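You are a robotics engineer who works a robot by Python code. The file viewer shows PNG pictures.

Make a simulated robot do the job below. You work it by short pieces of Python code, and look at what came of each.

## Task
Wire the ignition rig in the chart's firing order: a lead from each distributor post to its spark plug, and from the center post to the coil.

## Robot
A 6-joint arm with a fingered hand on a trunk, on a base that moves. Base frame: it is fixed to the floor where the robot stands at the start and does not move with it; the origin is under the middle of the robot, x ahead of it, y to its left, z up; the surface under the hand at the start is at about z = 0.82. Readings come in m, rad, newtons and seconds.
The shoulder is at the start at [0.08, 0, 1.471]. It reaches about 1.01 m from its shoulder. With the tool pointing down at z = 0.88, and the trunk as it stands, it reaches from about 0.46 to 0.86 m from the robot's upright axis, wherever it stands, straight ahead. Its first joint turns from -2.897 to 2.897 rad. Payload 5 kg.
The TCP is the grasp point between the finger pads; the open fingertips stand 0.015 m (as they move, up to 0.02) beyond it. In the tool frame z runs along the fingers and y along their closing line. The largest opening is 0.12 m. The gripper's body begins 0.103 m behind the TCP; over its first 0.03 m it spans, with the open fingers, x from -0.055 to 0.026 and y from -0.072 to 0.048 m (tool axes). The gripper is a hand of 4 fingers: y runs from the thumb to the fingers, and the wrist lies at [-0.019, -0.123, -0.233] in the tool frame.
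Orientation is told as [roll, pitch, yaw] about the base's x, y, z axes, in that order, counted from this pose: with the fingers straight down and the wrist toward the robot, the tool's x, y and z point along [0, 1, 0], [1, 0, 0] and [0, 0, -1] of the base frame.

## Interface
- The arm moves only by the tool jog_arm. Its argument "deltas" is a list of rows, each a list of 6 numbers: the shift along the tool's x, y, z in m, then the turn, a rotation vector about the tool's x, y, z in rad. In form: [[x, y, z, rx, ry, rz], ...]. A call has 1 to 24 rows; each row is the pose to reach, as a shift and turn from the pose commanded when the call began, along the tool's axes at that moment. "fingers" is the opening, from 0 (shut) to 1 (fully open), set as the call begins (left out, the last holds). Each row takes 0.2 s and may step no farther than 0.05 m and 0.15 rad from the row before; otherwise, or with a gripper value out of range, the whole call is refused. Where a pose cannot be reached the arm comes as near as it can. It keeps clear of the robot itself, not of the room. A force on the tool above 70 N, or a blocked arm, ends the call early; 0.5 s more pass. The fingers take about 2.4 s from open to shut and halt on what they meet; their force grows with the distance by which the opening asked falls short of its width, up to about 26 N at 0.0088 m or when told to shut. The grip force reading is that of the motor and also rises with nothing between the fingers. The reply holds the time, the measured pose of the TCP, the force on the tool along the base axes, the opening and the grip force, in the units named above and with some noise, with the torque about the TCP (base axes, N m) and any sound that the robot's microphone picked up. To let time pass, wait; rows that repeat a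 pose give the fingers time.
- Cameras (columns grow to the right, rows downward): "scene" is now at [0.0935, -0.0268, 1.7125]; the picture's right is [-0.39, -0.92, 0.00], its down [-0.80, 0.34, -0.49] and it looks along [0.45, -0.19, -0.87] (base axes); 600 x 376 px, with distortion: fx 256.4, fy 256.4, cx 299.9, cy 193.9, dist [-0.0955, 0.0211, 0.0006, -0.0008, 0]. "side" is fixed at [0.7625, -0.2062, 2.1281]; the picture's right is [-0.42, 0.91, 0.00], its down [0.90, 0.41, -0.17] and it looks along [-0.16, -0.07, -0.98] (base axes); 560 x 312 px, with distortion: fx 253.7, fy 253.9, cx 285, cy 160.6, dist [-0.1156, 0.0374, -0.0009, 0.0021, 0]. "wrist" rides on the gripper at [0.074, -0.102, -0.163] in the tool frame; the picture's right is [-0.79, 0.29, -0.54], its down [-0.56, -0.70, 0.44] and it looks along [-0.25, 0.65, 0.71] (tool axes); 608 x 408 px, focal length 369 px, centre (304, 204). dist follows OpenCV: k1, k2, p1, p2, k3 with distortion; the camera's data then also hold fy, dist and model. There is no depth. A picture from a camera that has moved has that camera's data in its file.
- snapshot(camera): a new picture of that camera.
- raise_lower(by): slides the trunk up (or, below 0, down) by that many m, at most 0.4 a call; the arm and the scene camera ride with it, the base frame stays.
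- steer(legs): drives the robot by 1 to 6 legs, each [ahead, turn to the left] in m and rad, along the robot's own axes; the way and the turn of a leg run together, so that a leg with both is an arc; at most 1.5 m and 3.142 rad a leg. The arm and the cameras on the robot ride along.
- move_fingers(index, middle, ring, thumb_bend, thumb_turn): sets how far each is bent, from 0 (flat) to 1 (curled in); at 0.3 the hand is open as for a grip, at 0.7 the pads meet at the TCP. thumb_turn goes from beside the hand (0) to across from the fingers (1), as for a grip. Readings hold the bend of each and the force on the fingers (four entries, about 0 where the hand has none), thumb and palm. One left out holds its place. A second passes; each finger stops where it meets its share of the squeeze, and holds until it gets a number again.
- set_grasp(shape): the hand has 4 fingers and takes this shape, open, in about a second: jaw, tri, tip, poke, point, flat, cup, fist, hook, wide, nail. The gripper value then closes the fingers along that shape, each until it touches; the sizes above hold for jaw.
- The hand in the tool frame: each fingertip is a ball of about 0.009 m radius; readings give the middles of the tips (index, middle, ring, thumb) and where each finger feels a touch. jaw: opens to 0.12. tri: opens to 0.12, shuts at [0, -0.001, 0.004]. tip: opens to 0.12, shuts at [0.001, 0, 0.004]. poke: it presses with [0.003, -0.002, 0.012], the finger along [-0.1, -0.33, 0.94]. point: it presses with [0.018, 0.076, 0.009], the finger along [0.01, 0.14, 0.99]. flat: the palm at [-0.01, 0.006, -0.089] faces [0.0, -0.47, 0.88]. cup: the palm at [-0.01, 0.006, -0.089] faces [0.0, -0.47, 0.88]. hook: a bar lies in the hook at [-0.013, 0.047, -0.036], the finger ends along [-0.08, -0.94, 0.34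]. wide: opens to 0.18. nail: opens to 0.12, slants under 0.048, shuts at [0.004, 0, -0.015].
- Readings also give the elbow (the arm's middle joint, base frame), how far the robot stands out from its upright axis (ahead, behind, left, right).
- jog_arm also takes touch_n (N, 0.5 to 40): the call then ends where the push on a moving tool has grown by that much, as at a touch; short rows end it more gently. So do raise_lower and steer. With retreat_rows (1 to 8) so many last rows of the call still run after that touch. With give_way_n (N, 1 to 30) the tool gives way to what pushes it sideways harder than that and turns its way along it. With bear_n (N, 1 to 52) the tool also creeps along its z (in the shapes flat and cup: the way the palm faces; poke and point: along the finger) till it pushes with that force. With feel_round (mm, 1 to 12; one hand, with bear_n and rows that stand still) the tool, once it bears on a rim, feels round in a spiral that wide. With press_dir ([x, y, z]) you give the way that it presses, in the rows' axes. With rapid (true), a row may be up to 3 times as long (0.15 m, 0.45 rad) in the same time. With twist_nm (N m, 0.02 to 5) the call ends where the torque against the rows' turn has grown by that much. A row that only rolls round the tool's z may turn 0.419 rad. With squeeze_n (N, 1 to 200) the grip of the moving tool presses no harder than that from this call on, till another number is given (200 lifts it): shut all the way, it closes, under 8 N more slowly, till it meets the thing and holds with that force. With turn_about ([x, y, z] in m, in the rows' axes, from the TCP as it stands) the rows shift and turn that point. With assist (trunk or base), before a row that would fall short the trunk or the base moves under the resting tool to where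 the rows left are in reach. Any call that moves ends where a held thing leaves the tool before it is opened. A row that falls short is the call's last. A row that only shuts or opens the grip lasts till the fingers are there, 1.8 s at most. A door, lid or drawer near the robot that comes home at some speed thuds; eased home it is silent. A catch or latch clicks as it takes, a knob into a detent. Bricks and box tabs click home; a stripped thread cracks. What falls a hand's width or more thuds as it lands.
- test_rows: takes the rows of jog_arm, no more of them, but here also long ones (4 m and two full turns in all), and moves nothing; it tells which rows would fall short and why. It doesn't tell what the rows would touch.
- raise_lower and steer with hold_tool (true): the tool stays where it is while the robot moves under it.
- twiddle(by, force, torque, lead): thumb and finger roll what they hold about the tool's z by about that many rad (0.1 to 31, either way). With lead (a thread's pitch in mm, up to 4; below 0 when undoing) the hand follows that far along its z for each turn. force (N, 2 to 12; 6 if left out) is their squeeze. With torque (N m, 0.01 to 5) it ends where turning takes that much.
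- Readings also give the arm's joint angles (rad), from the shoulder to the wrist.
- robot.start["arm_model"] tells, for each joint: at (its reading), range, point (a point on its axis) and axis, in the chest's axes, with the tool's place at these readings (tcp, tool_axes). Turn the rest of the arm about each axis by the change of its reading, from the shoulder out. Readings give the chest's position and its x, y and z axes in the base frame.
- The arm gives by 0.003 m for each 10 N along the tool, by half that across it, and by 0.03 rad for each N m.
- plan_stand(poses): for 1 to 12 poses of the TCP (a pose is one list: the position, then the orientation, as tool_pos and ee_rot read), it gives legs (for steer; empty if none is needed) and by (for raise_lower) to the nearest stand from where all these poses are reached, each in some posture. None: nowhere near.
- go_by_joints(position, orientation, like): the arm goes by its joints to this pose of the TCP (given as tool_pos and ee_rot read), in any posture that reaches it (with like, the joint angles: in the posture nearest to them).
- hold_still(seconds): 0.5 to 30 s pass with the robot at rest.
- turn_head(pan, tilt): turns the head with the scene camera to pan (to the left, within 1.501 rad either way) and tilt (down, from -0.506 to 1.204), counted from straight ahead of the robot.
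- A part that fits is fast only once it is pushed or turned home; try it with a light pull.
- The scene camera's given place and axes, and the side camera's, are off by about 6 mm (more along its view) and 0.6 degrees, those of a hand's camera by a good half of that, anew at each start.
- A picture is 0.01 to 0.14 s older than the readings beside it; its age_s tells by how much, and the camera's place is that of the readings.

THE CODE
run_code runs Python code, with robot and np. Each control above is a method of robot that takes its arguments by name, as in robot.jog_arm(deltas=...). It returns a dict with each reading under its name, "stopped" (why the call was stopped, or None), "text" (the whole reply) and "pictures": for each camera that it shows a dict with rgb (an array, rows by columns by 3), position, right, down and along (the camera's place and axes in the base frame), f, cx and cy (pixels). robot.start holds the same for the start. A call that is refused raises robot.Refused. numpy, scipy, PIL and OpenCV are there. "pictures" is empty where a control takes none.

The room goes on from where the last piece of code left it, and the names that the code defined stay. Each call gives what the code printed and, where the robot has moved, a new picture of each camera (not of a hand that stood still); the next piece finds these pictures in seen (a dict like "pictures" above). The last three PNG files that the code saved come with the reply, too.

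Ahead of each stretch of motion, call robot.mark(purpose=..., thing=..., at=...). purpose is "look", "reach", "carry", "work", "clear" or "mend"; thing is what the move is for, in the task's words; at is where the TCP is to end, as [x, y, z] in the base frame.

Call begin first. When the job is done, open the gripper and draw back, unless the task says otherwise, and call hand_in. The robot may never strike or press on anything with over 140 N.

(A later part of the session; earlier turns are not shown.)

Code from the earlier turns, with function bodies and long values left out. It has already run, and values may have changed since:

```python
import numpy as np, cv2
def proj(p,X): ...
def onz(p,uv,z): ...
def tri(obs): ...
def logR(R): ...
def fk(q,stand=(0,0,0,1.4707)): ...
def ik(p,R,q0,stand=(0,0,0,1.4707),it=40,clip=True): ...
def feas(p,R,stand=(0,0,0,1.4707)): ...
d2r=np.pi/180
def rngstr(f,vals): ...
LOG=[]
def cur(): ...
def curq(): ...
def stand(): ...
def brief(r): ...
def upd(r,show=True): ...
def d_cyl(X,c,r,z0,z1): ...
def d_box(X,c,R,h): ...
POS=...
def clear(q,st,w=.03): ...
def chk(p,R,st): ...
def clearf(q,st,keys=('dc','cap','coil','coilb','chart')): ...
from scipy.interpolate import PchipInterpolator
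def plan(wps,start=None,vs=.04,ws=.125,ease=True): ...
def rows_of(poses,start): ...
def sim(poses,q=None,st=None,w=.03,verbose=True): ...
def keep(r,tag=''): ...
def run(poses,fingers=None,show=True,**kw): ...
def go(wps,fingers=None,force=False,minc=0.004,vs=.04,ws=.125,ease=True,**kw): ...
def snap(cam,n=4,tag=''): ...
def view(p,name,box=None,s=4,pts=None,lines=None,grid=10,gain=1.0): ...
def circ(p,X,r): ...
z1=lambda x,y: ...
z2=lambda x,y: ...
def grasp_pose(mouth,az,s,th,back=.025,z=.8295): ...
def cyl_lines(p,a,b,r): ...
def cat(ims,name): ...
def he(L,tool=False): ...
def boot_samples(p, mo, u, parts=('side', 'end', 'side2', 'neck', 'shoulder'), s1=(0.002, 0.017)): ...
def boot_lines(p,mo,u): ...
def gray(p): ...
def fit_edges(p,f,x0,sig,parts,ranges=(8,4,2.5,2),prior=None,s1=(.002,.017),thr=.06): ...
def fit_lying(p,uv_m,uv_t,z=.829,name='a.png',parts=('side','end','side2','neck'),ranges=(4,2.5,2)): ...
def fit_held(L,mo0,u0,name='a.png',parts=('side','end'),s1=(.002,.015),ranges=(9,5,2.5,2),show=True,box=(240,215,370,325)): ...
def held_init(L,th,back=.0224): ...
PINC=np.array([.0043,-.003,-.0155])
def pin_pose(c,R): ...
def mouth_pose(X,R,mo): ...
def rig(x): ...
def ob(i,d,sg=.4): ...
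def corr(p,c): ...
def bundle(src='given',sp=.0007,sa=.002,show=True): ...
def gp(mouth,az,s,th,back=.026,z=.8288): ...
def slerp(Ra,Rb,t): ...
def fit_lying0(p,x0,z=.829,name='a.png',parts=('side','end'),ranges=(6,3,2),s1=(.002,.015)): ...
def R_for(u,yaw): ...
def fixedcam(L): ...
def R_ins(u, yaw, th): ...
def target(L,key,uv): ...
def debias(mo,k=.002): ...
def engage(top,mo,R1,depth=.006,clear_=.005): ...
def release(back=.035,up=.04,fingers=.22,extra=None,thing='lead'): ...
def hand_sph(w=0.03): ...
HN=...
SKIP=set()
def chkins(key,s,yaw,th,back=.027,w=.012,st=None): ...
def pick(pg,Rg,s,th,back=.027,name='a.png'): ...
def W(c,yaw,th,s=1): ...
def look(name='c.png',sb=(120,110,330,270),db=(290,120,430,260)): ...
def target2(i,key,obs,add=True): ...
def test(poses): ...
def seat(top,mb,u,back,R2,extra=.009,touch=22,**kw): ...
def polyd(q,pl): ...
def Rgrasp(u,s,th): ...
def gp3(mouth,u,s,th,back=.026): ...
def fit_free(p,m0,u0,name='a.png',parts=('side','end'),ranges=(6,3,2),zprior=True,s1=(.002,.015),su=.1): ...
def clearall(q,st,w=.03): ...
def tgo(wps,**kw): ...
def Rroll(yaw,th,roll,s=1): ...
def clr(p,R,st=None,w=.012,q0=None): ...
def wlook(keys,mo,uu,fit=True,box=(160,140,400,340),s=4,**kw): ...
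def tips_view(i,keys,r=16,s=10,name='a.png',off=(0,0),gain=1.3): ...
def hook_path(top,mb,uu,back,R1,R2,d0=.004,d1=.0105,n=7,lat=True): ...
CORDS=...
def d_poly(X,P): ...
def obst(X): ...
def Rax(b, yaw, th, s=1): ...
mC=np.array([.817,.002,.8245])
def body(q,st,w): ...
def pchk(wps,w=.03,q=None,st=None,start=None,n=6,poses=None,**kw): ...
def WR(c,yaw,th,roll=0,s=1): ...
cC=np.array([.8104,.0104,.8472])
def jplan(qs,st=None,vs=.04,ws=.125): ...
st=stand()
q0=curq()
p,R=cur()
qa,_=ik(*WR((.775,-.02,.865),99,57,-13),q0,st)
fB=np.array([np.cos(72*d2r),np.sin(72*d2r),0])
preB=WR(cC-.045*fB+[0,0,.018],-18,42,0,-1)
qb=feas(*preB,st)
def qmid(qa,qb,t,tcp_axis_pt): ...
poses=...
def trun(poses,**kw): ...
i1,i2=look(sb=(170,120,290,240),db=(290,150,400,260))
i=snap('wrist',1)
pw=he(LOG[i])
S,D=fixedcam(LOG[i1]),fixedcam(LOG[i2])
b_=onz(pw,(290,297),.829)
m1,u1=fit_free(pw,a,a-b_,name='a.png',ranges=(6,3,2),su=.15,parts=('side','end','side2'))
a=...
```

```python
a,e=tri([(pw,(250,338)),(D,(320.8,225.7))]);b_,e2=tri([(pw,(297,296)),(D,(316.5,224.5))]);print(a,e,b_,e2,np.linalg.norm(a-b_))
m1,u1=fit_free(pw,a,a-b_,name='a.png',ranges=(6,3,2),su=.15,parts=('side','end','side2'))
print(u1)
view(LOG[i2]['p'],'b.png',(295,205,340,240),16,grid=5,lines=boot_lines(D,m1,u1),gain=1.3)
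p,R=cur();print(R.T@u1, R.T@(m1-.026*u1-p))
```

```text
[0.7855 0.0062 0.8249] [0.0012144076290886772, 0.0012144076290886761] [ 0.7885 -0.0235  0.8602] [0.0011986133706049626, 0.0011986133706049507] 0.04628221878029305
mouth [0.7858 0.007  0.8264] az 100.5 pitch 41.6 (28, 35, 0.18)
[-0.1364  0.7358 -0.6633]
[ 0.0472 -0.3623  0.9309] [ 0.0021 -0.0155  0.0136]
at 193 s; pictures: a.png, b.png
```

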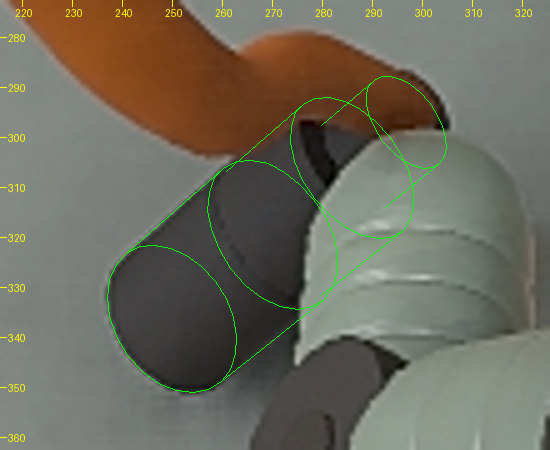

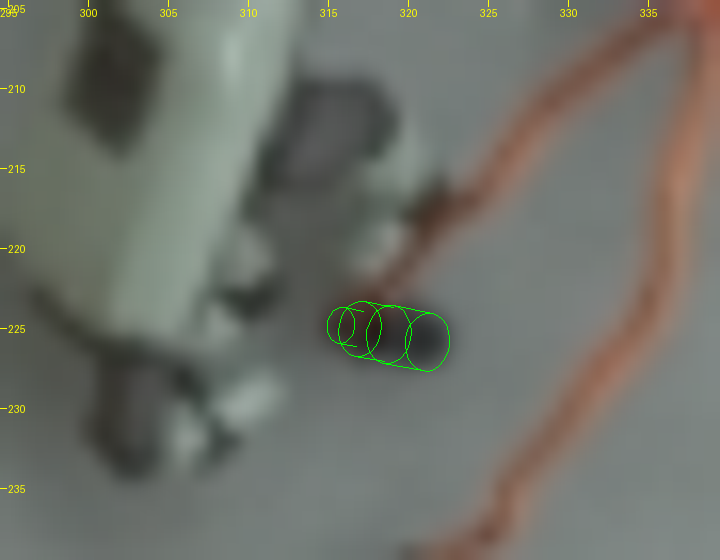

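```python
cC=m1-.0255*u1;print(cC)
CORDS['C']=[(0.529,0.069,1.01),(0.54,0.06,1.06),(0.59,0.03,1.085),(0.66,-0.005,1.055),(0.7076,-0.028,0.999),(0.7445,-0.023,0.934),(0.79,-0.023,0.854)]
CORDS['B']=[(0.6115,0.002,1.0),(0.625,0.004,1.045),(0.68,0.012,1.065),(0.746,0.02,1.02),(0.80,0.03,0.94),(0.887,0.022,0.83)]
for yaw in (-30,-20,-10,0):
    for th in (0,8):
        R=Rax(u1,yaw,th);g=pin_pose(cC,R);q=feas(*g,stand());print(yaw,th,R[:,1].round(2),None if q is None else q.round(2),clr(*g,w=.03))
Rg=Rax(u1,-20,5);g=pin_pose(cC,Rg);p,R=cur()
mid=(g[0]+Rg@[-.004,.004,-.012],slerp(R,Rg,.8))
pchk([mid,g],w=.033,vs=.008,ws=.06)
```

```text
[ 0.7893 -0.0117  0.8434]
-30 0 [ 0.92 -0.16 -0.37] None None
-30 8 [ 0.92 -0.16 -0.37] None None
-20 0 [ 0.96 -0.07 -0.27] None None
-20 8 [ 0.96 -0.07 -0.27] None None
-10 0 [ 0.98  0.02 -0.18] None None
-10 8 [ 0.98  0.02 -0.18] None None
0 0 [ 0.99  0.1  -0.09] None None
0 8 [ 0.99  0.1  -0.09] None None
rows 8 bad [4, 5, 6, 7] marg 0.0 jump 0.33 q2min 0.58 [('cC', (-1, 23, 0)), ('table', (15, 22, 7)), ('chart', (15, 15, 5)), ('cB', (39, 16, 7)), ('coil', (59, 16, 0)), ('coilb', (73, 21, 7))] qend [ 0.26  0.97  0.03  0.87 -0.83 -0.39]
at 193 s; pictures: none, as the robot has not moved
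```

```python
for h in (1.41,1.39,1.37):
    st=tuple(stand()[:3])+(h,)
    for yaw,th in [(-20,8),(-10,8),(-10,15),(0,15)]:
        R=Rax(u1,yaw,th);g=pin_pose(cC,R);q=feas(*g,st);print(h,yaw,th,None if q is None else q.round(2),clr(*g,w=.03,st=st))
    SKIP.add('p6')
    for yaw,th,s in [(0,10,1),(20,10,1),(40,10,1),(-20,10,1)]:
        g=WR(np.array(POS['p6'])+[0,0,.009],yaw,th,0,s);q=feas(*g,st);print('  p6',yaw,th,None if q is None else q.round(2),clr(*g,st=st))
    SKIP.clear()
```

```text
1.41 -20 8 [ 0.25  0.94  0.21  0.78 -0.93 -0.28] ([('cC', (5, 6)), ('table', (10, 22)), ('cB', (37, 16))], 0.17, 0.94)
1.41 -10 8 None None
1.41 -10 15 [ 0.24  0.83  0.46  0.69 -0.99 -0.32] ([('cC', (3, 16)), ('table', (11, 22)), ('cB', (25, 16))], 0.43, 0.83)
1.41 0 15 [ 0.25  0.85  0.38  0.82 -0.96 -0.53] ([('cC', (-1, 16)), ('table', (12, 22)), ('cB', (30, 20))], 0.34, 0.85)
  p6 0 10 [ 0.24 -0.11  2.2   0.01 -1.42 -0.29] ([('p4', (23, 3)), ('p8', (29, 0)), ('railR', (41, 22))], 0.37, -0.11)
  p6 20 10 [ 0.36 -0.08  2.16  0.29 -1.48 -0.7 ] ([('p4', (30, 3)), ('p8', (37, 0)), ('railR', (41, 22))], 0.4, -0.08)
  p6 40 10 [ 0.45 -0.01  2.09  0.51 -1.63 -1.05] ([('railR', (41, 22)), ('p4', (41, 3)), ('cap', (47, 1))], 0.38, -0.01)
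  p6 -20 10 [ 0.1  -0.1   2.19 -0.29 -1.48  0.13] ([('p4', (25, 3)), ('p8', (27, 0)), ('railR', (41, 22))], 0.38, -0.1)
1.39 -20 8 [ 0.25  0.81  0.53  0.69 -1.08 -0.12] ([('cC', (5, 6)), ('table', (10, 22)), ('cB', (37, 16))], 0.5, 0.81)
1.39 -10 8 [ 0.27  0.84  0.44  0.81 -1.04 -0.33] ([('cC', (5, 6)), ('table', (11, 22)), ('chart', (33, 15))], 0.41, 0.84)
1.39 -10 15 [ 0.24  0.78  0.62  0.65 -1.08 -0.24] ([('cC', (3, 16)), ('table', (11, 22)), ('cB', (25, 16))], 0.59, 0.78)
1.39 0 15 [ 0.25  0.79  0.58  0.76 -1.06 -0.41] ([('cC', (-1, 16)), ('table', (12, 22)), ('cB', (30, 20))], 0.55, 0.79)
  p6 0 10 [ 0.24 -0.09  2.24  0.01 -1.48 -0.29] ([('p4', (23, 3)), ('p8', (29, 0)), ('railR', (41, 22))], 0.32, -0.09)
  p6 20 10 [ 0.36 -0.06  2.21  0.29 -1.54 -0.68] ([('p4', (30, 3)), ('p8', (37, 0)), ('railR', (41, 22))], 0.36, -0.06)
  p6 40 10 [ 0.45  0.02  2.13  0.52 -1.68 -1.02] ([('railR', (41, 22)), ('p4', (41, 3)), ('cap', (47, 1))], 0.33, 0.02)
  p6 -20 10 [ 0.1  -0.08  2.23 -0.29 -1.54  0.11] ([('p4', (25, 3)), ('p8', (27, 0)), ('railR', (41, 22))], 0.34, -0.08)
1.37 -20 8 [ 0.25  0.78  0.67  0.66 -1.15 -0.05] ([('cC', (5, 6)), ('table', (10, 22)), ('cB', (37, 16))], 0.63, 0.78)
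1.37 -10 8 [ 0.27  0.79  0.61  0.77 -1.12 -0.24] ([('cC', (5, 6)), ('table', (11, 22)), ('chart', (33, 15))], 0.58, 0.79)
1.37 -10 15 [ 0.24  0.75  0.73  0.63 -1.15 -0.18] ([('cC', (3, 16)), ('table', (11, 22)), ('cB', (25, 16))], 0.7, 0.75)
1.37 0 15 [ 0.25  0.75  0.7   0.72 -1.12 -0.35] ([('cC', (-1, 16)), ('table', (12, 22)), ('cB', (30, 20))], 0.67, 0.75)
  p6 0 10 [ 0.24 -0.06  2.28  0.01 -1.55 -0.29] ([('p4', (23, 3)), ('p8', (29, 0)), ('railR', (41, 22))], 0.28, -0.06)
  p6 20 10 [ 0.36 -0.03  2.24  0.29 -1.61 -0.67] ([('p4', (30, 3)), ('p8', (37, 0)), ('railR', (41, 22))], 0.32, -0.03)
  p6 40 10 [ 0.45  0.04  2.16  0.52 -1.73 -0.99] ([('railR', (41, 22)), ('p4', (41, 3)), ('cap', (47, 1))], 0.27, 0.04)
  p6 -20 10 [ 0.1  -0.05  2.27 -0.29 -1.6   0.09] ([('p4', (25, 3)), ('p8', (27, 0)), ('railR', (41, 22))], 0.3, -0.05)
at 193 s; pictures: none, as the robot has not moved
```

```python
Rg=Rax(u1,-13,9);g=pin_pose(cC,Rg)
robot.mark(purpose='reach',thing='free boot of the lead for plug 6',at=g[0].tolist())
r=upd(robot.raise_lower(by=-.056,hold_tool=True))
p,R=cur()
mid=(g[0]+Rg@[-.002,.004,-.012],slerp(R,Rg,.8))
pchk([mid,g],w=.033,vs=.008,ws=.06)
r=tgo([mid,g],vs=.008,ws=.06,force=True)
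robot.hold_still(seconds=.5) if False else None
i=snap('wrist',1);i2=snap('side',2);pw=he(LOG[i]);D=fixedcam(LOG[i2])
p,R=cur();t=p+np.array(r['fingertips'])@R.T
view(LOG[i]['p'],'a.png',(230,210,390,370),5,grid=10,gain=1.5,lines=boot_lines(pw,m1,u1))
view(LOG[i2]['p'],'b.png',(295,205,340,240),16,grid=5,lines=boot_lines(D,m1,u1),gain=1.3)
```

```text
t 194.7 stop None p [0.8008, -0.0272, 0.853] e [0.73, -0.001, -0.318] F [0.4, -0.2, -0.4] w 0.0338 g 0.0 q [0.265, 0.506, 0.0, 1.054, 0.707, -0.88, 0.038] h 1.3907
rows 9 bad [] marg 0.45 jump 0.09 q2min 0.53 [('cC', (-2, 23, 0)), ('table', (9, 22, 8)), ('chart', (28, 15, 4)), ('cB', (38, 0, 8)), ('coil', (58, 16, 0)), ('p4', (68, 31, 0))] qend [ 0.26  0.83  0.48  0.75 -1.05 -0.26]
rows 9 bad [] margin 0.45 jump 0.09 clear (0.003, 'cC', 'tDist', 0) qend [ 0.26  0.83  0.48  0.75 -1.05 -0.26]
t 197.2 stop None p [0.7899, -0.0041, 0.8276] e [0.663, 0.203, -0.01] F [-0.5, 0.4, 3.0] w 0.0338 g 0.0 q [0.255, 0.812, 0.0, 0.527, 0.742, -1.058, -0.239] h 1.3883
   | touch: [-, -, [-0.045, 0.0313, -0.0335], -]
   | joints allow a turn about the tool's z of: [1.047, 0.0]
at 197 s; pictures: scene, wrist, side, a.png, b.png
```

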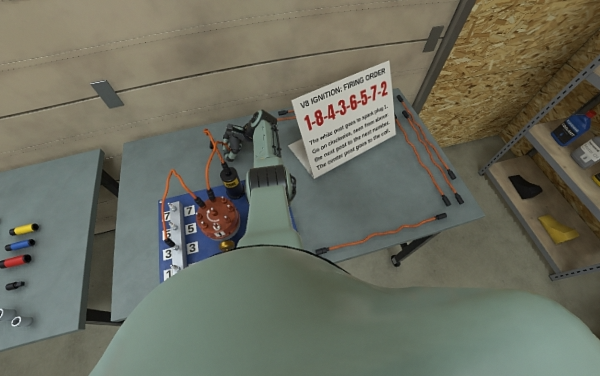

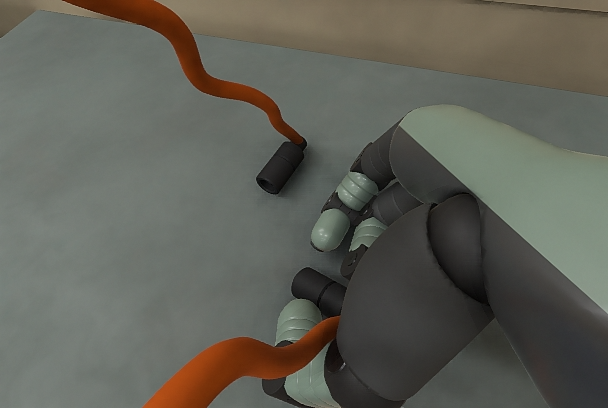

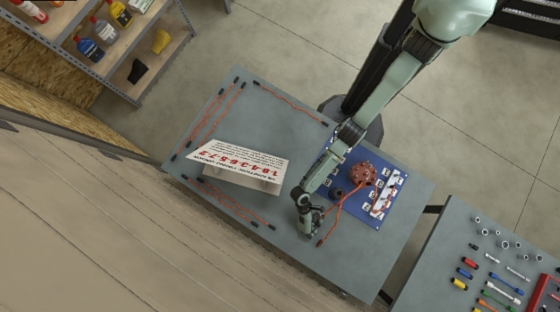

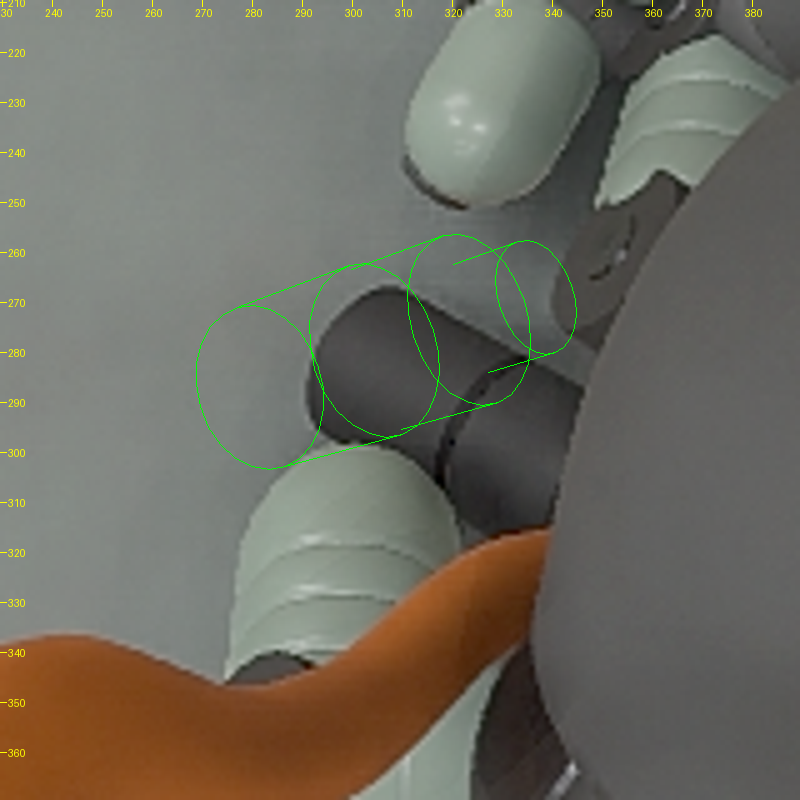

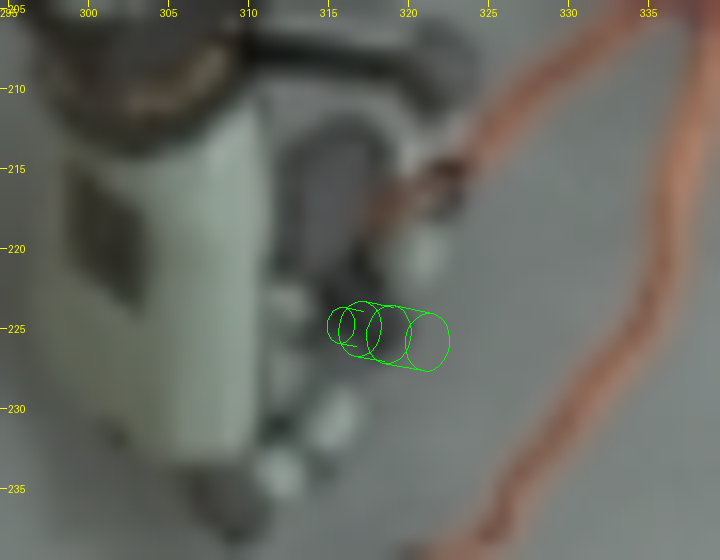

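```python
_hs0=hand_sph
def hand_sph(w=.03):
    return np.vstack([_hs0(w),[[-.037,.029,-.042,.012],[-.014,.03,-.037,.0115]]])
HN=list(HN[:22])+['ringP','midP']+['arm']*12
i=snap('wrist',1);i2=snap('side',3);pw=he(LOG[i]);D=fixedcam(LOG[i2])
a,e=tri([(pw,(304,282)),(D,(318.3,225))]);b_,e2=tri([(pw,(343,309)),(D,(316.5,222))]);print(a,e,b_,e2,np.linalg.norm(a-b_))
for u0 in (a-b_,[0,.3,-1],[.4,.4,-.8]):
    m2,u2=fit_free(pw,a,u0,name='a.png',ranges=(6,3,2),su=.2,parts=('side','end'),zprior=False)
    print('tool: mouth',R.T@(m2-p),'u',R.T@u2,'pinch pt',R.T@(m2-.0255*u2-p))
view(LOG[i2]['p'],'b.png',(300,210,335,240),20,grid=5,lines=boot_lines(D,m2,u2),gain=1.5,pts={k:proj(D,t[k])[0] for k in range(4)})
view(LOG[i]['p'],'c.png',(270,240,370,340),8,grid=10,gain=1.7)
```

```text
[ 0.7872 -0.0085  0.8387] [0.0015519401473204919, 0.0015519401473204977] [ 0.7772 -0.0272  0.8431] [0.002503649455512559, 0.002503649455512572] 0.02175866642568516
mouth [ 0.7906 -0.0044  0.828 ] az 64.4 pitch 21.3 (20, 25, 0.16)
tool: mouth [ 0.0001  0.0006 -0.0006] u [0.4952 0.4593 0.7374] pinch pt [-0.0126 -0.0111 -0.0194]
mouth [ 0.7896 -0.0065  0.8244] az 93.8 pitch 74.1 (19, 25, 0.3)
tool: mouth [-0.0039  0.0004  0.001 ] u [-0.3667  0.1734  0.914 ] pinch pt [ 0.0055 -0.004  -0.0223]
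mouth [ 0.7891 -0.006   0.833 ] az 59.3 pitch 23.9 (18, 25, 0.24)
tool: mouth [ 0.0017 -0.0019 -0.0052] u [0.4358 0.531  0.7267] pinch pt [-0.0095 -0.0154 -0.0238]
at 197 s; pictures: a.png, b.png, c.png
```

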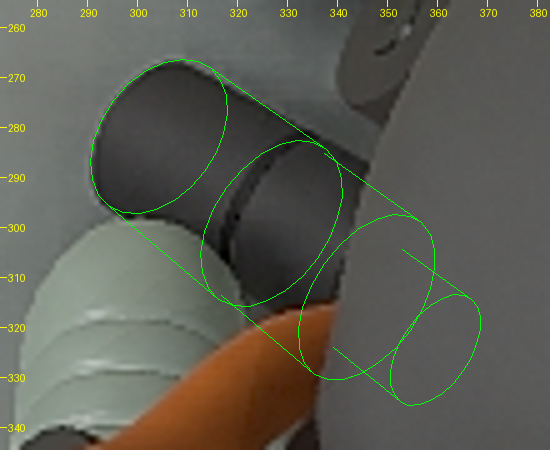

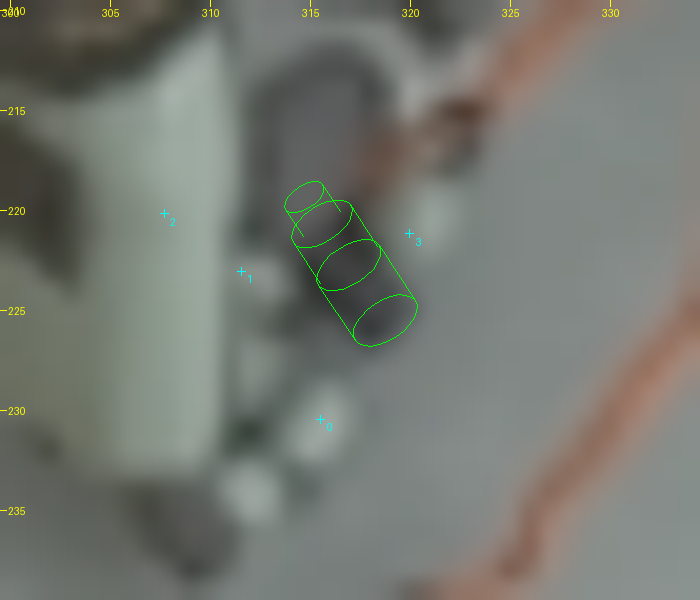

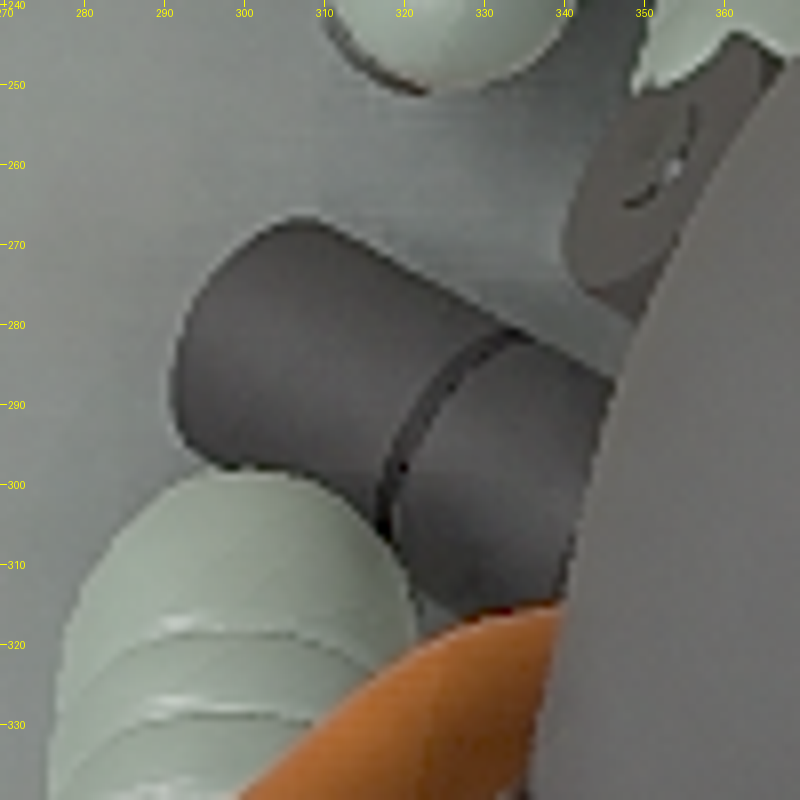

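```python
m2=np.array([.7895,-.0055,.8285]);u2=np.array([np.cos(62*d2r)*np.cos(23*d2r),np.sin(62*d2r)*np.cos(23*d2r),-np.sin(23*d2r)])
cC=m2-.0255*u2;print(cC)
g=WR(cC,-25,62-90);print(clr(*g,w=.033))
p,R=cur()
mid=((p+g[0])/2+[0,0,.003],slerp(R,g[1],.6))
pchk([mid,g],w=.033,vs=.008,ws=.07)
r=tgo([mid,g],vs=.008,ws=.07,force=True)
i=snap('wrist',1);i=snap('wrist',1);pw=he(LOG[i])
p,R=cur();t=p+np.array(r['fingertips'])@R.T
view(LOG[i]['p'],'b.png',(230,210,390,370),5,grid=10,gain=1.5,lines=boot_lines(pw,m2,u2))
```

```text
[ 0.7785 -0.0262  0.8385]
([('cC', (4, 16)), ('table', (8, 24)), ('cB', (17, 16))], 1.12, 0.43)
rows 9 bad [] marg 0.62 jump 0.14 q2min 0.43 [('cC', (-21, 16, 4)), ('table', (1, 22, 0)), ('cB', (9, 16, 5)), ('coil', (21, 15, 8)), ('coilb', (32, 15, 8)), ('cap', (42, 31, 8))] qend [ 0.16  0.43  1.22  0.26 -0.89  0.36]
rows 9 bad [] margin 0.62 jump 0.14 clear (-0.021, 'cC', 'cam', 4) qend [ 0.16  0.43  1.22  0.26 -0.89  0.36]
t 199.3 stop None p [0.7822, -0.0251, 0.8225] e [0.497, 0.015, -0.433] F [0.8, 0.7, 1.1] w 0.0345 g 0.0 q [0.166, 0.431, 0.0, 1.21, 0.271, -0.901, 0.353] h 1.3883
   | touch: [-, -, -, [-0.0017, -0.0201, -0.0108]]
   | joints allow a turn about the tool's z of: [1.571, -1.047]
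at 199 s; pictures: scene, wrist, side, b.png
```

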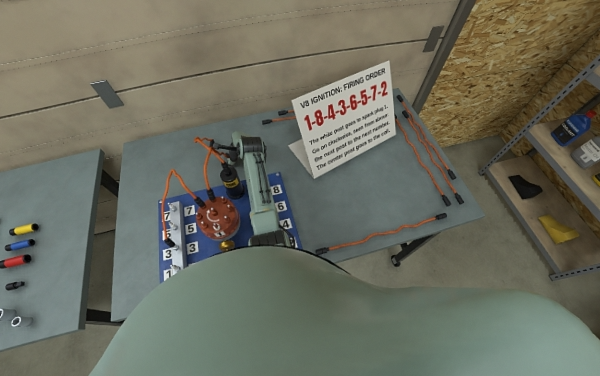

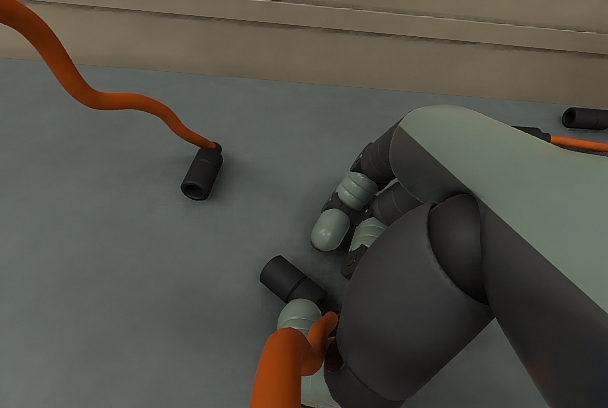

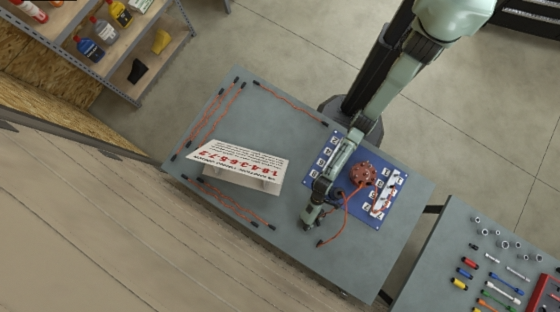

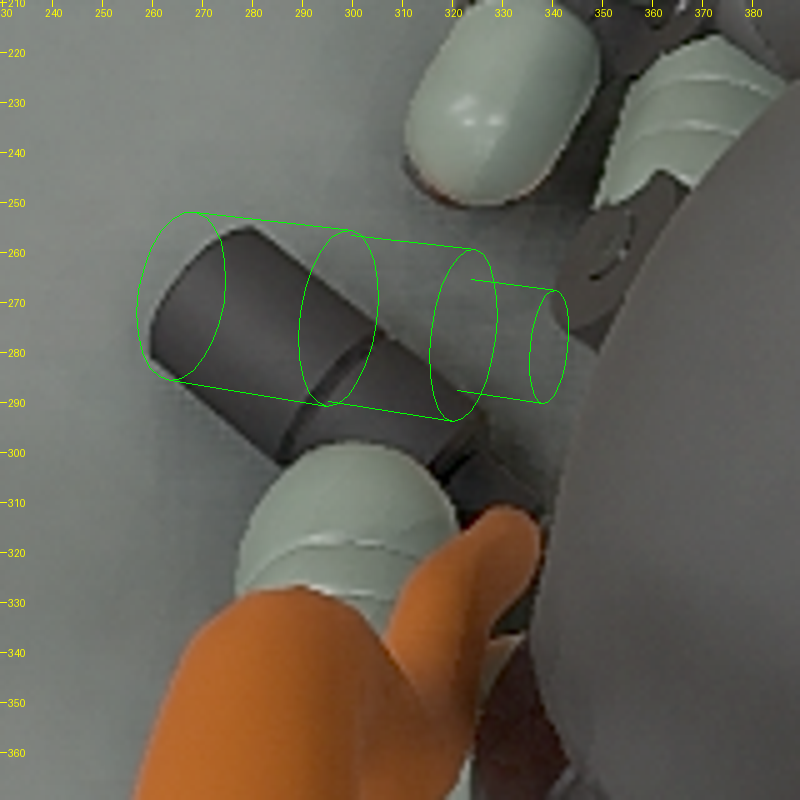

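```python
i=snap('wrist',1);pw=he(LOG[i])
a=onz(pw,(269,267),.829);b_=onz(pw,(330,312),.829);print(a,b_,np.linalg.norm(a-b_))
m3,u3=fit_free(pw,a,a-b_,name='a.png',ranges=(6,3,2),su=.15,parts=('side','end','side2'))
print('tool: mouth',R.T@(m3-p),'u',R.T@u3,'pinch pt',R.T@(m3-.0255*u3-p),m3-.0255*u3,t[[0,3]])
i1,i2=look(sb=(170,110,290,230),db=(290,150,400,260))
```

```text
[ 0.7901 -0.0071  0.829 ] [ 0.7617 -0.0356  0.829 ] 0.04019525404366805
mouth [ 0.7892 -0.0082  0.8285] az 40.5 pitch 5.2 (31, 35, 0.21)
tool: mouth [ 0.0189 -0.0008  0.0035] u [0.7554 0.4176 0.505 ] pinch pt [-0.0003 -0.0115 -0.0094] [ 0.7699 -0.0247  0.8308] [[ 0.8038 -0.0402  0.837 ]
 [ 0.7564 -0.0184  0.8384]]
at 199 s; pictures: a.png, c.png
```

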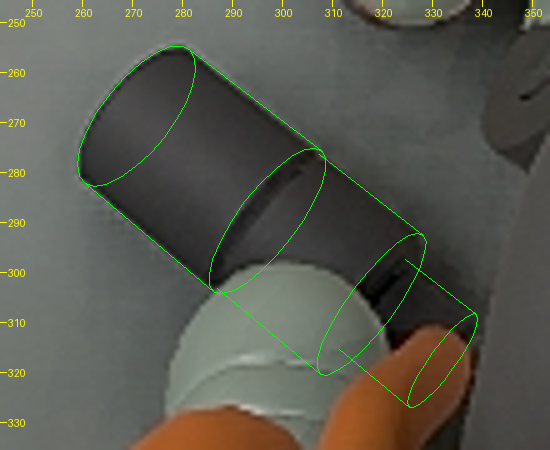

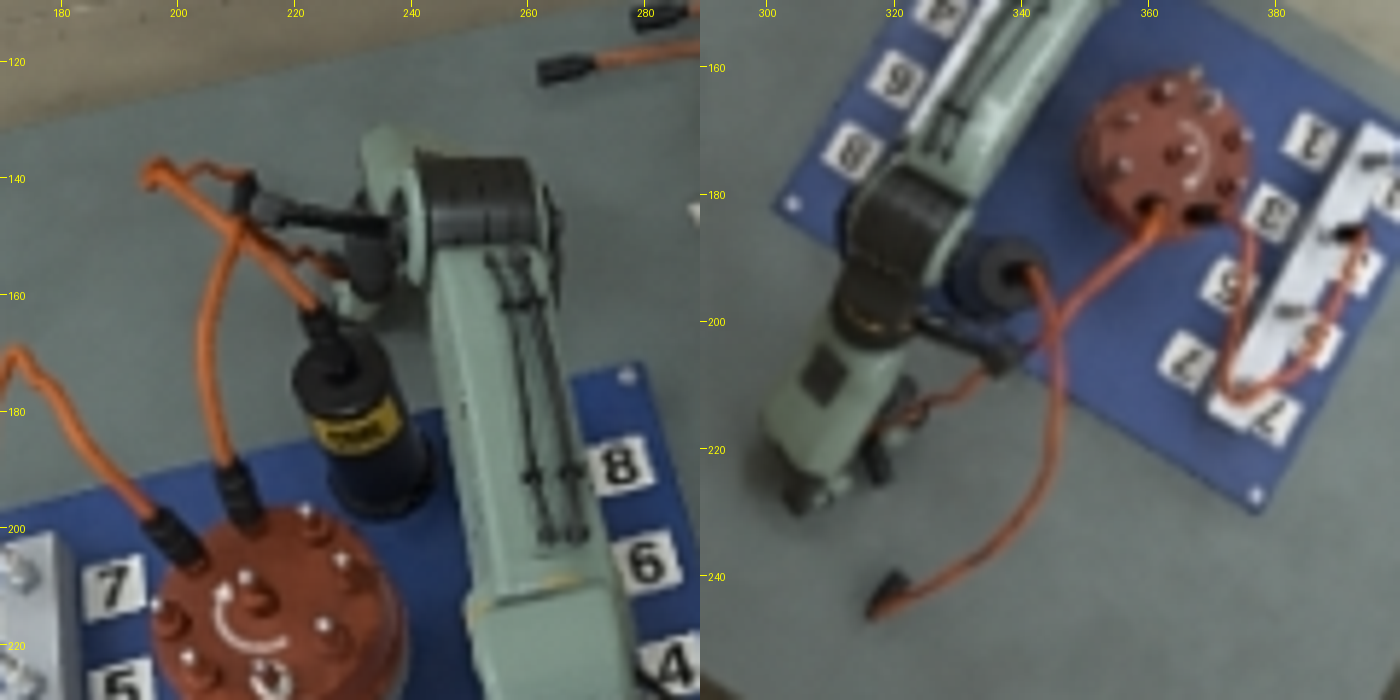

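```python
g=WR((.7765,-.0255,.8295),-26,66-90);print(clr(*g,w=.033))
r=go([g],vs=.003,ws=.03,ease=False,touch_n=3,force=True)
p,R=cur();t=p+np.array(r['fingertips'])@R.T;print(t[[0,3]])
i=snap('wrist',1);pw=he(LOG[i])
m4,u4=fit_free(pw,m3,u3,name='a.png',ranges=(10,6,3,2),su=.15,parts=('side','end','side2'))
print('tool: mouth',R.T@(m4-p),'u',R.T@u4,'pinch pt',R.T@(m4-.0255*u4-p),m4-.0255*u4)
```

```text
([('table', (-1, 24)), ('cC', (6, 12)), ('coil', (7, 15))], 1.11, 0.43)
rows 4 bad [] margin 1.11 jump 0.03 clear (0.004, 'table', 'tDist', 3) qend [ 0.13  0.43  1.21  0.15 -0.9   0.42]
t 200.6 stop None p [0.7795, -0.023, 0.8155] e [0.42, -0.003, -0.451] F [0.4, -0.7, 2.5] w 0.0344 g 0.0 q [0.131, 0.422, 0.0, 1.218, 0.152, -0.899, 0.412] h 1.3883
   | touch: [-, -, -, [-0.0028, -0.0283, -0.0067]]
   | joints allow a turn about the tool's z of: [1.396, -1.222]
[[ 0.8011 -0.0373  0.8308]
 [ 0.7537 -0.0151  0.8321]]
mouth [ 0.7918 -0.0099  0.8287] az 32.3 pitch 6.3 (33, 35, 0.14)
tool: mouth [ 0.0211  0.0054 -0.005 ] u [0.7252 0.5249 0.4456] pinch pt [ 0.0026 -0.008  -0.0164] [ 0.7704 -0.0234  0.8315]
at 201 s; pictures: scene, wrist, side, a.png
```

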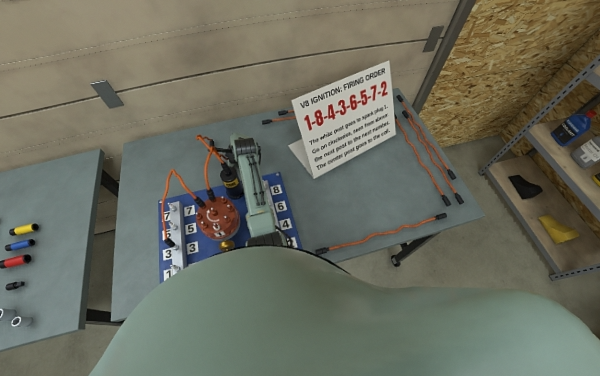

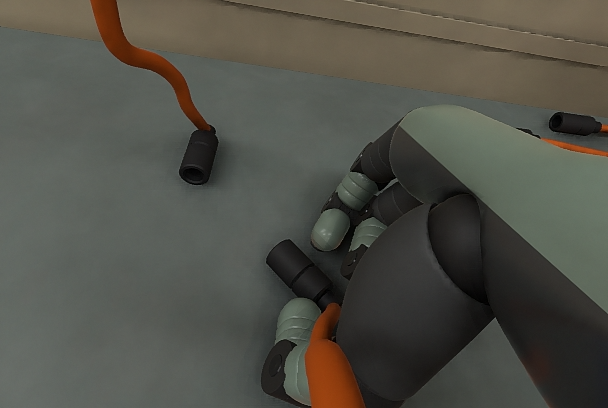

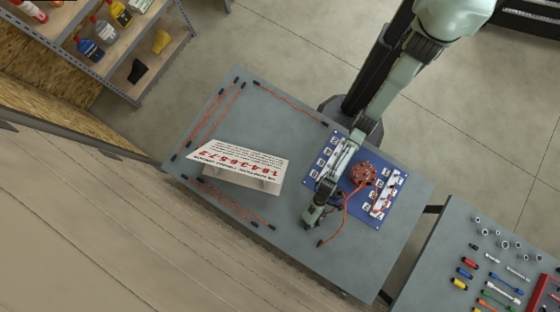

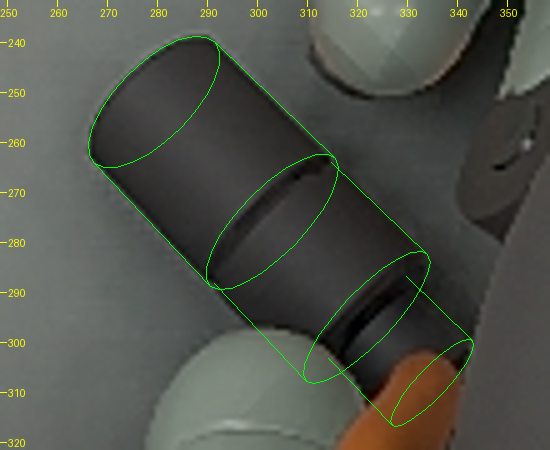

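```python
p,R=cur();d=.003*np.array([np.cos(50*d2r),np.sin(50*d2r),0])+.003*np.array([np.cos(-26*d2r),np.sin(-26*d2r),0])
r=upd(robot.jog_arm(deltas=rows_of([(p+d,R)]*2,cur()),fingers=0,squeeze_n=9))
if r['grasp_force']<5: r=upd(robot.jog_arm(deltas=[[0]*6]*3,fingers=0,squeeze_n=12))
i=snap('wrist',1)
mo,uu,im=fit_held(LOG[i],*held_init(LOG[i],60*d2r,.024),None,ranges=(12,8,4,2.5,2))
cat([im,view(LOG[i]['p'],None,(240,215,370,325),5,gain=1.5)],'a.png');print(r['fingertips'])
```

```text
t 201.9 stop None p [0.785, -0.0234, 0.8143] e [0.418, -0.005, -0.45] F [1.0, -0.4, 2.1] w 0.0209 g 5.5 q [0.131, 0.436, 0.0, 1.197, 0.152, -0.892, 0.412] h 1.3883
   | touch: [[-0.0002, 0.0125, -0.0083], -, -, [-0.0013, -0.0244, -0.0091]]
   | joints allow a turn about the tool's z of: [1.396, -1.222]
held mouth [ 0.0275 -0.0032 -0.0187] u [ 0.9829 -0.0002 -0.1841] th 100.6 uy -0.0 back 0.0238 off [0.0002 0.0005 0.0008] (20, 25, 0.18)
[[0.0053, 0.0164, -0.0141], [-0.0126, -0.0045, -0.0545], [-0.0325, -0.0078, -0.0644], [0.0025, -0.0239, -0.0162]]
at 202 s; pictures: scene, wrist, side, a.png
```

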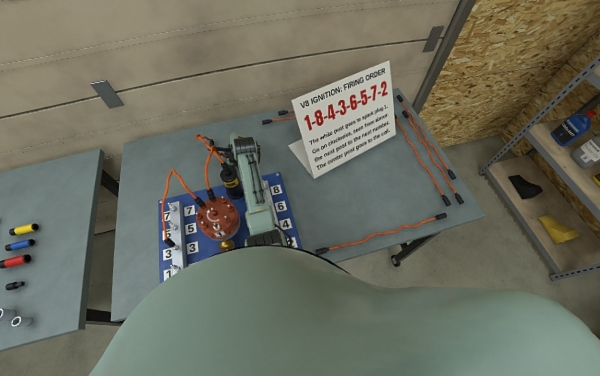

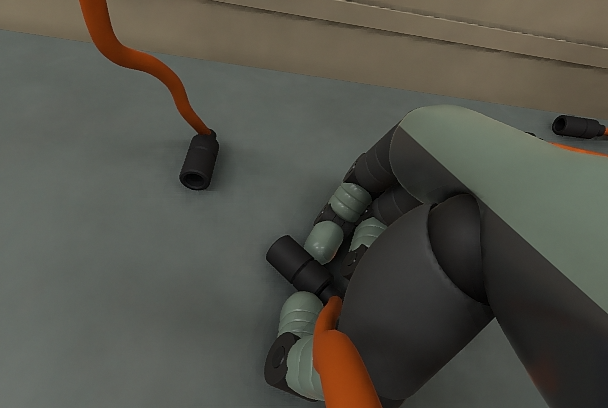

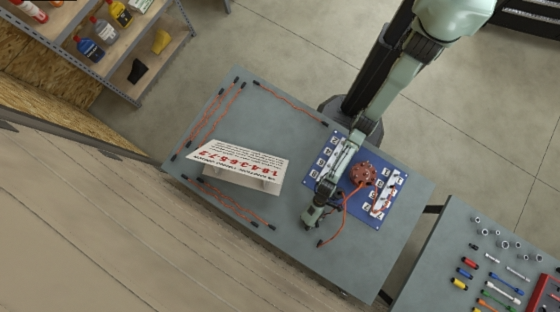

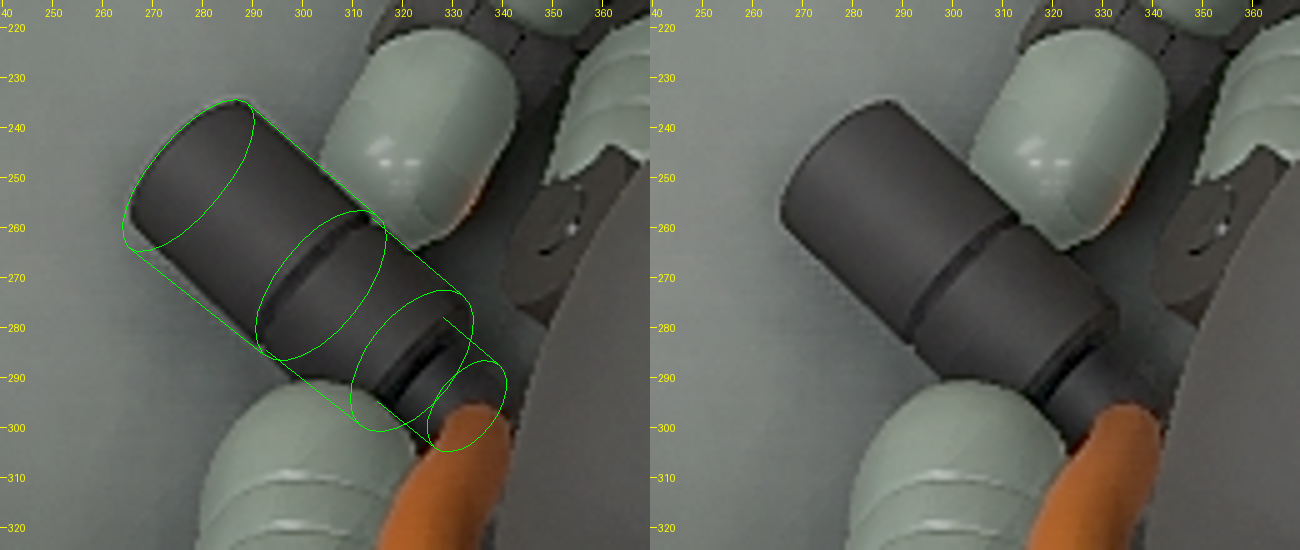

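```python
p,R=cur();t=p+np.array(r['fingertips'])@R.T
m4,u4=fit_free(he(LOG[i]),m4,u4,name='b.png',ranges=(6,3,2),su=.15,parts=('side','end','side2'))
print('s of tips',[(m4-t[k])@u4 for k in (0,3)],'dist',[np.linalg.norm(np.cross(m4-t[k],u4)) for k in (0,3)],t[[0,3]])
d=.002*u4*[1,1,0]+[0,0,.0015]
r=upd(robot.jog_arm(deltas=rows_of([(p+d,R)]*4,cur()),fingers=0,squeeze_n=12))
i=snap('wrist',1)
mo,uu,im=fit_held(LOG[i],*held_init(LOG[i],70*d2r,.025),None,ranges=(12,8,4,2.5,2))
cat([im,view(LOG[i]['p'],None,(240,215,370,325),5,gain=1.5)],'a.png');print(r['fingertips'])
```

```text
mouth [ 0.7945 -0.0131  0.829 ] az 26.6 pitch 2.2 (6, 35, 0.39)
s of tips [np.float64(0.003899016712789541), np.float64(0.031194276907347916)] dist [np.float64(0.018430510526614347), np.float64(0.01142431532884347)] [[ 0.7993 -0.0313  0.8294]
 [ 0.7615 -0.0168  0.83  ]]
t 203.0 stop None p [0.7868, -0.0223, 0.8149] e [0.418, -0.005, -0.45] F [0.4, 0.8, 0.2] w 0.0098 g 5.8 q [0.127, 0.442, 0.0, 1.19, 0.148, -0.888, 0.415] h 1.3883
   | mean force: [0.11, -0.11, 0.31]
   | touch: [[0.0067, 0.007, -0.0125], -, -, [0.0014, -0.0084, -0.0172]]
   | joints allow a turn about the tool's z of: [1.396, -1.222]
held mouth [ 0.0283 -0.0004 -0.0016] u [0.887  0.0477 0.4592] th 62.6 uy 2.7 back 0.0284 off [-0.0006  0.0005  0.0011] (25, 25, 0.13)
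[[0.0046, 0.0124, -0.0153], [-0.0113, -0.0043, -0.0688], [-0.0326, -0.0071, -0.0756], [0.0028, -0.0169, -0.0163]]
at 203 s; pictures: scene, wrist, side, b.png, a.png
```

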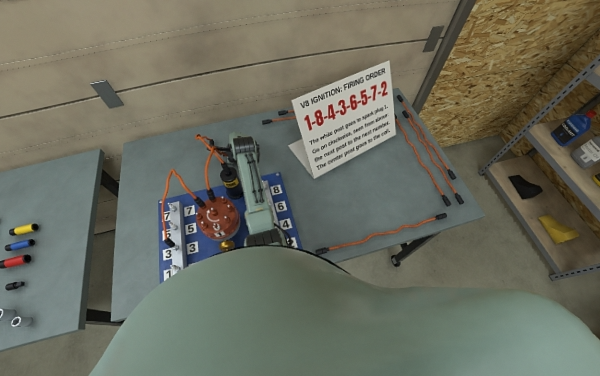

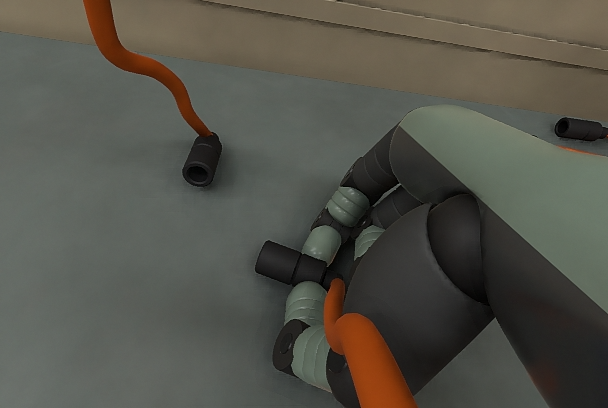

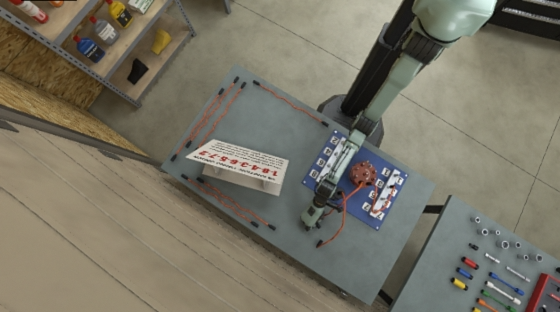

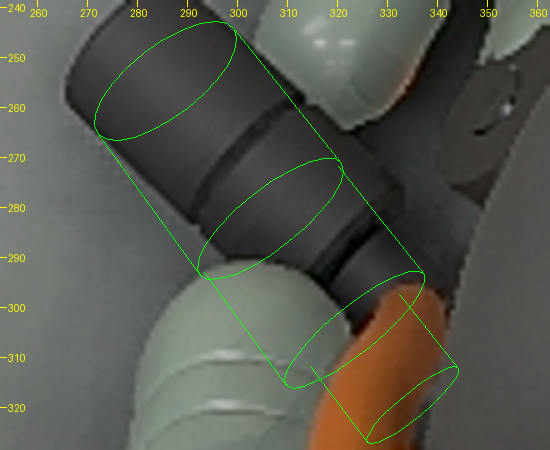

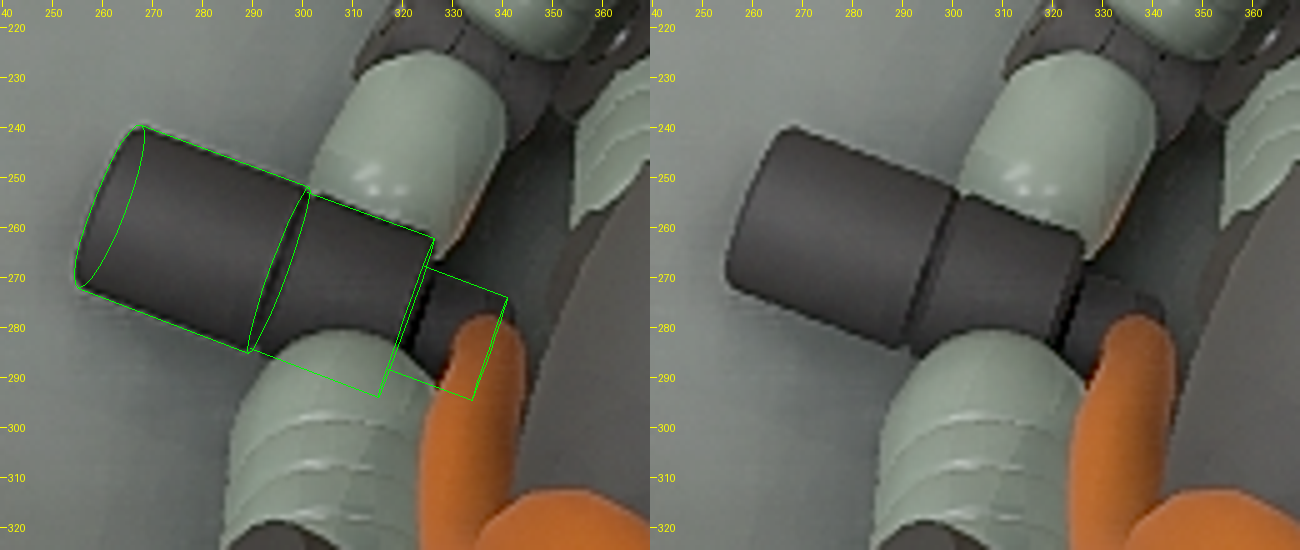

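```python
SKIP.clear();SKIP.update({'cC','p6'})
p,R=cur();c0=p+R@PINC
top=np.array(POS['p6'])
for yaw in (35,50,65,80):
    for th in (35,45):
        R1=Rroll(yaw,th,0);print(yaw,th,clr(*mouth_pose(top+[0,0,-.004],R1,mo)),clr(*pin_pose(top+[0,0,.008],R1)))
wps=[WR(c0+[0,-.004,.02],-24,-24),WR((.77,-.08,.92),-12,-24),WR((.725,-.135,.985),3,-20),WR((.64,-.185,1.0),30,-8),WR((.565,-.185,.985),52,12)]
pchk(wps,w=.012,n=8)
```

```text
35 35 ([('cap', (41, 2)), ('p8', (44, 18)), ('p4', (47, 21))], 0.28, -0.18) ([('cap', (23, 2)), ('p4', (30, 21)), ('d7', (33, 10))], 0.29, -0.22)
35 45 ([('cap', (25, 2)), ('d7', (30, 10)), ('p4', (41, 21))], 0.26, -0.28) ([('cap', (10, 2)), ('d7', (19, 10)), ('p4', (26, 21))], 0.29, -0.3)
50 35 ([('cap', (36, 1)), ('p8', (45, 24)), ('d7', (48, 2))], 0.32, -0.14) ([('cap', (25, 1)), ('d7', (33, 2)), ('railR', (39, 24))], 0.32, -0.18)
50 45 ([('cap', (28, 2)), ('d7', (35, 2)), ('d5', (46, 1))], 0.28, -0.25) ([('cap', (14, 2)), ('d7', (25, 2)), ('p4', (35, 21))], 0.31, -0.28)
65 35 ([('cap', (28, 1)), ('p8', (47, 24)), ('d7', (47, 1))], 0.39, -0.07) ([('cap', (18, 1)), ('d7', (37, 1)), ('railR', (39, 24))], 0.39, -0.11)
65 45 ([('cap', (22, 1)), ('d7', (40, 1)), ('d5', (44, 1))], 0.35, -0.18) ([('cap', (16, 1)), ('d7', (33, 1)), ('railR', (39, 24))], 0.36, -0.21)
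80 35 ([('cap', (24, 1)), ('d7', (41, 1)), ('d5', (48, 1))], 0.28, 0.02) ([('cap', (19, 1)), ('d7', (34, 1)), ('railR', (39, 24))], 0.3, -0.02)
80 45 ([('cap', (22, 1)), ('d7', (37, 1)), ('d5', (50, 1))], 0.42, -0.08) ([('cap', (18, 1)), ('d7', (33, 1)), ('railR', (39, 24))], 0.44, -0.11)
rows 15 bad [] marg 0.11 jump 0.15 q2min 0.37 [('cB', (-4, 16, 1)), ('chart', (-3, 11, 6)), ('coil', (17, 15, 0)), ('table', (23, 24, 0)), ('coilb', (43, 14, 0)), ('cap', (46, 31, 0)), ('d7', (47, 31, 0)), ('d2', (58, 32, 0))] qend [ 0.59  0.37  1.87  0.67 -1.9  -1.24]
at 203 s; pictures: none, as the robot has not moved
```

```python
r=upd(robot.jog_arm(deltas=[[0]*6]*2,fingers=0,squeeze_n=13))
wps=[WR(c0+[0,-.003,.018],-24,-24),WR((.775,-.07,.915),-13,-22),WR((.725,-.11,.98),2,-15),WR((.64,-.16,1.0),28,-5),WR((.565,-.17,.985),52,12)]
pchk(wps,w=.012,n=6)
robot.mark(purpose='carry',thing='free boot of the lead to spark plug 6',at=pin_pose(top+[0,0,.011],Rroll(65,38,0))[0].tolist())
if r['grasp_force']>8:
    r=tgo(wps,force=True,vs=.035)
    i=snap('wrist',1);view(LOG[i]['p'],'a.png',(0,0,608,408),1.5,grid=40)
    i1,i2=look(sb=(150,90,330,270),db=(280,130,410,260))
```

```text
t 203.5 stop None p [0.7867, -0.0223, 0.8149] e [0.418, -0.005, -0.45] F [0.8, -0.4, -0.2] w 0.0098 g 5.3 q [0.127, 0.442, 0.0, 1.19, 0.148, -0.888, 0.415] h 1.3883
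   | mean force: [-0.18, -0.76, 0.19]
   | touch: [[0.0077, 0.0073, -0.0117], -, -, [0.0037, -0.0091, -0.017]]
   | joints allow a turn about the tool's z of: [1.396, -1.222]
rows 15 bad [] marg 0.12 jump 0.14 q2min 0.35 [('cB', (-9, 16, 1)), ('coil', (17, 15, 0)), ('table', (22, 24, 0)), ('chart', (27, 11, 7)), ('coilb', (42, 14, 0)), ('cap', (45, 31, 0))] qend [ 0.57  0.35  1.89  0.66 -1.89 -1.21]
at 204 s; pictures: scene, wrist, side
```

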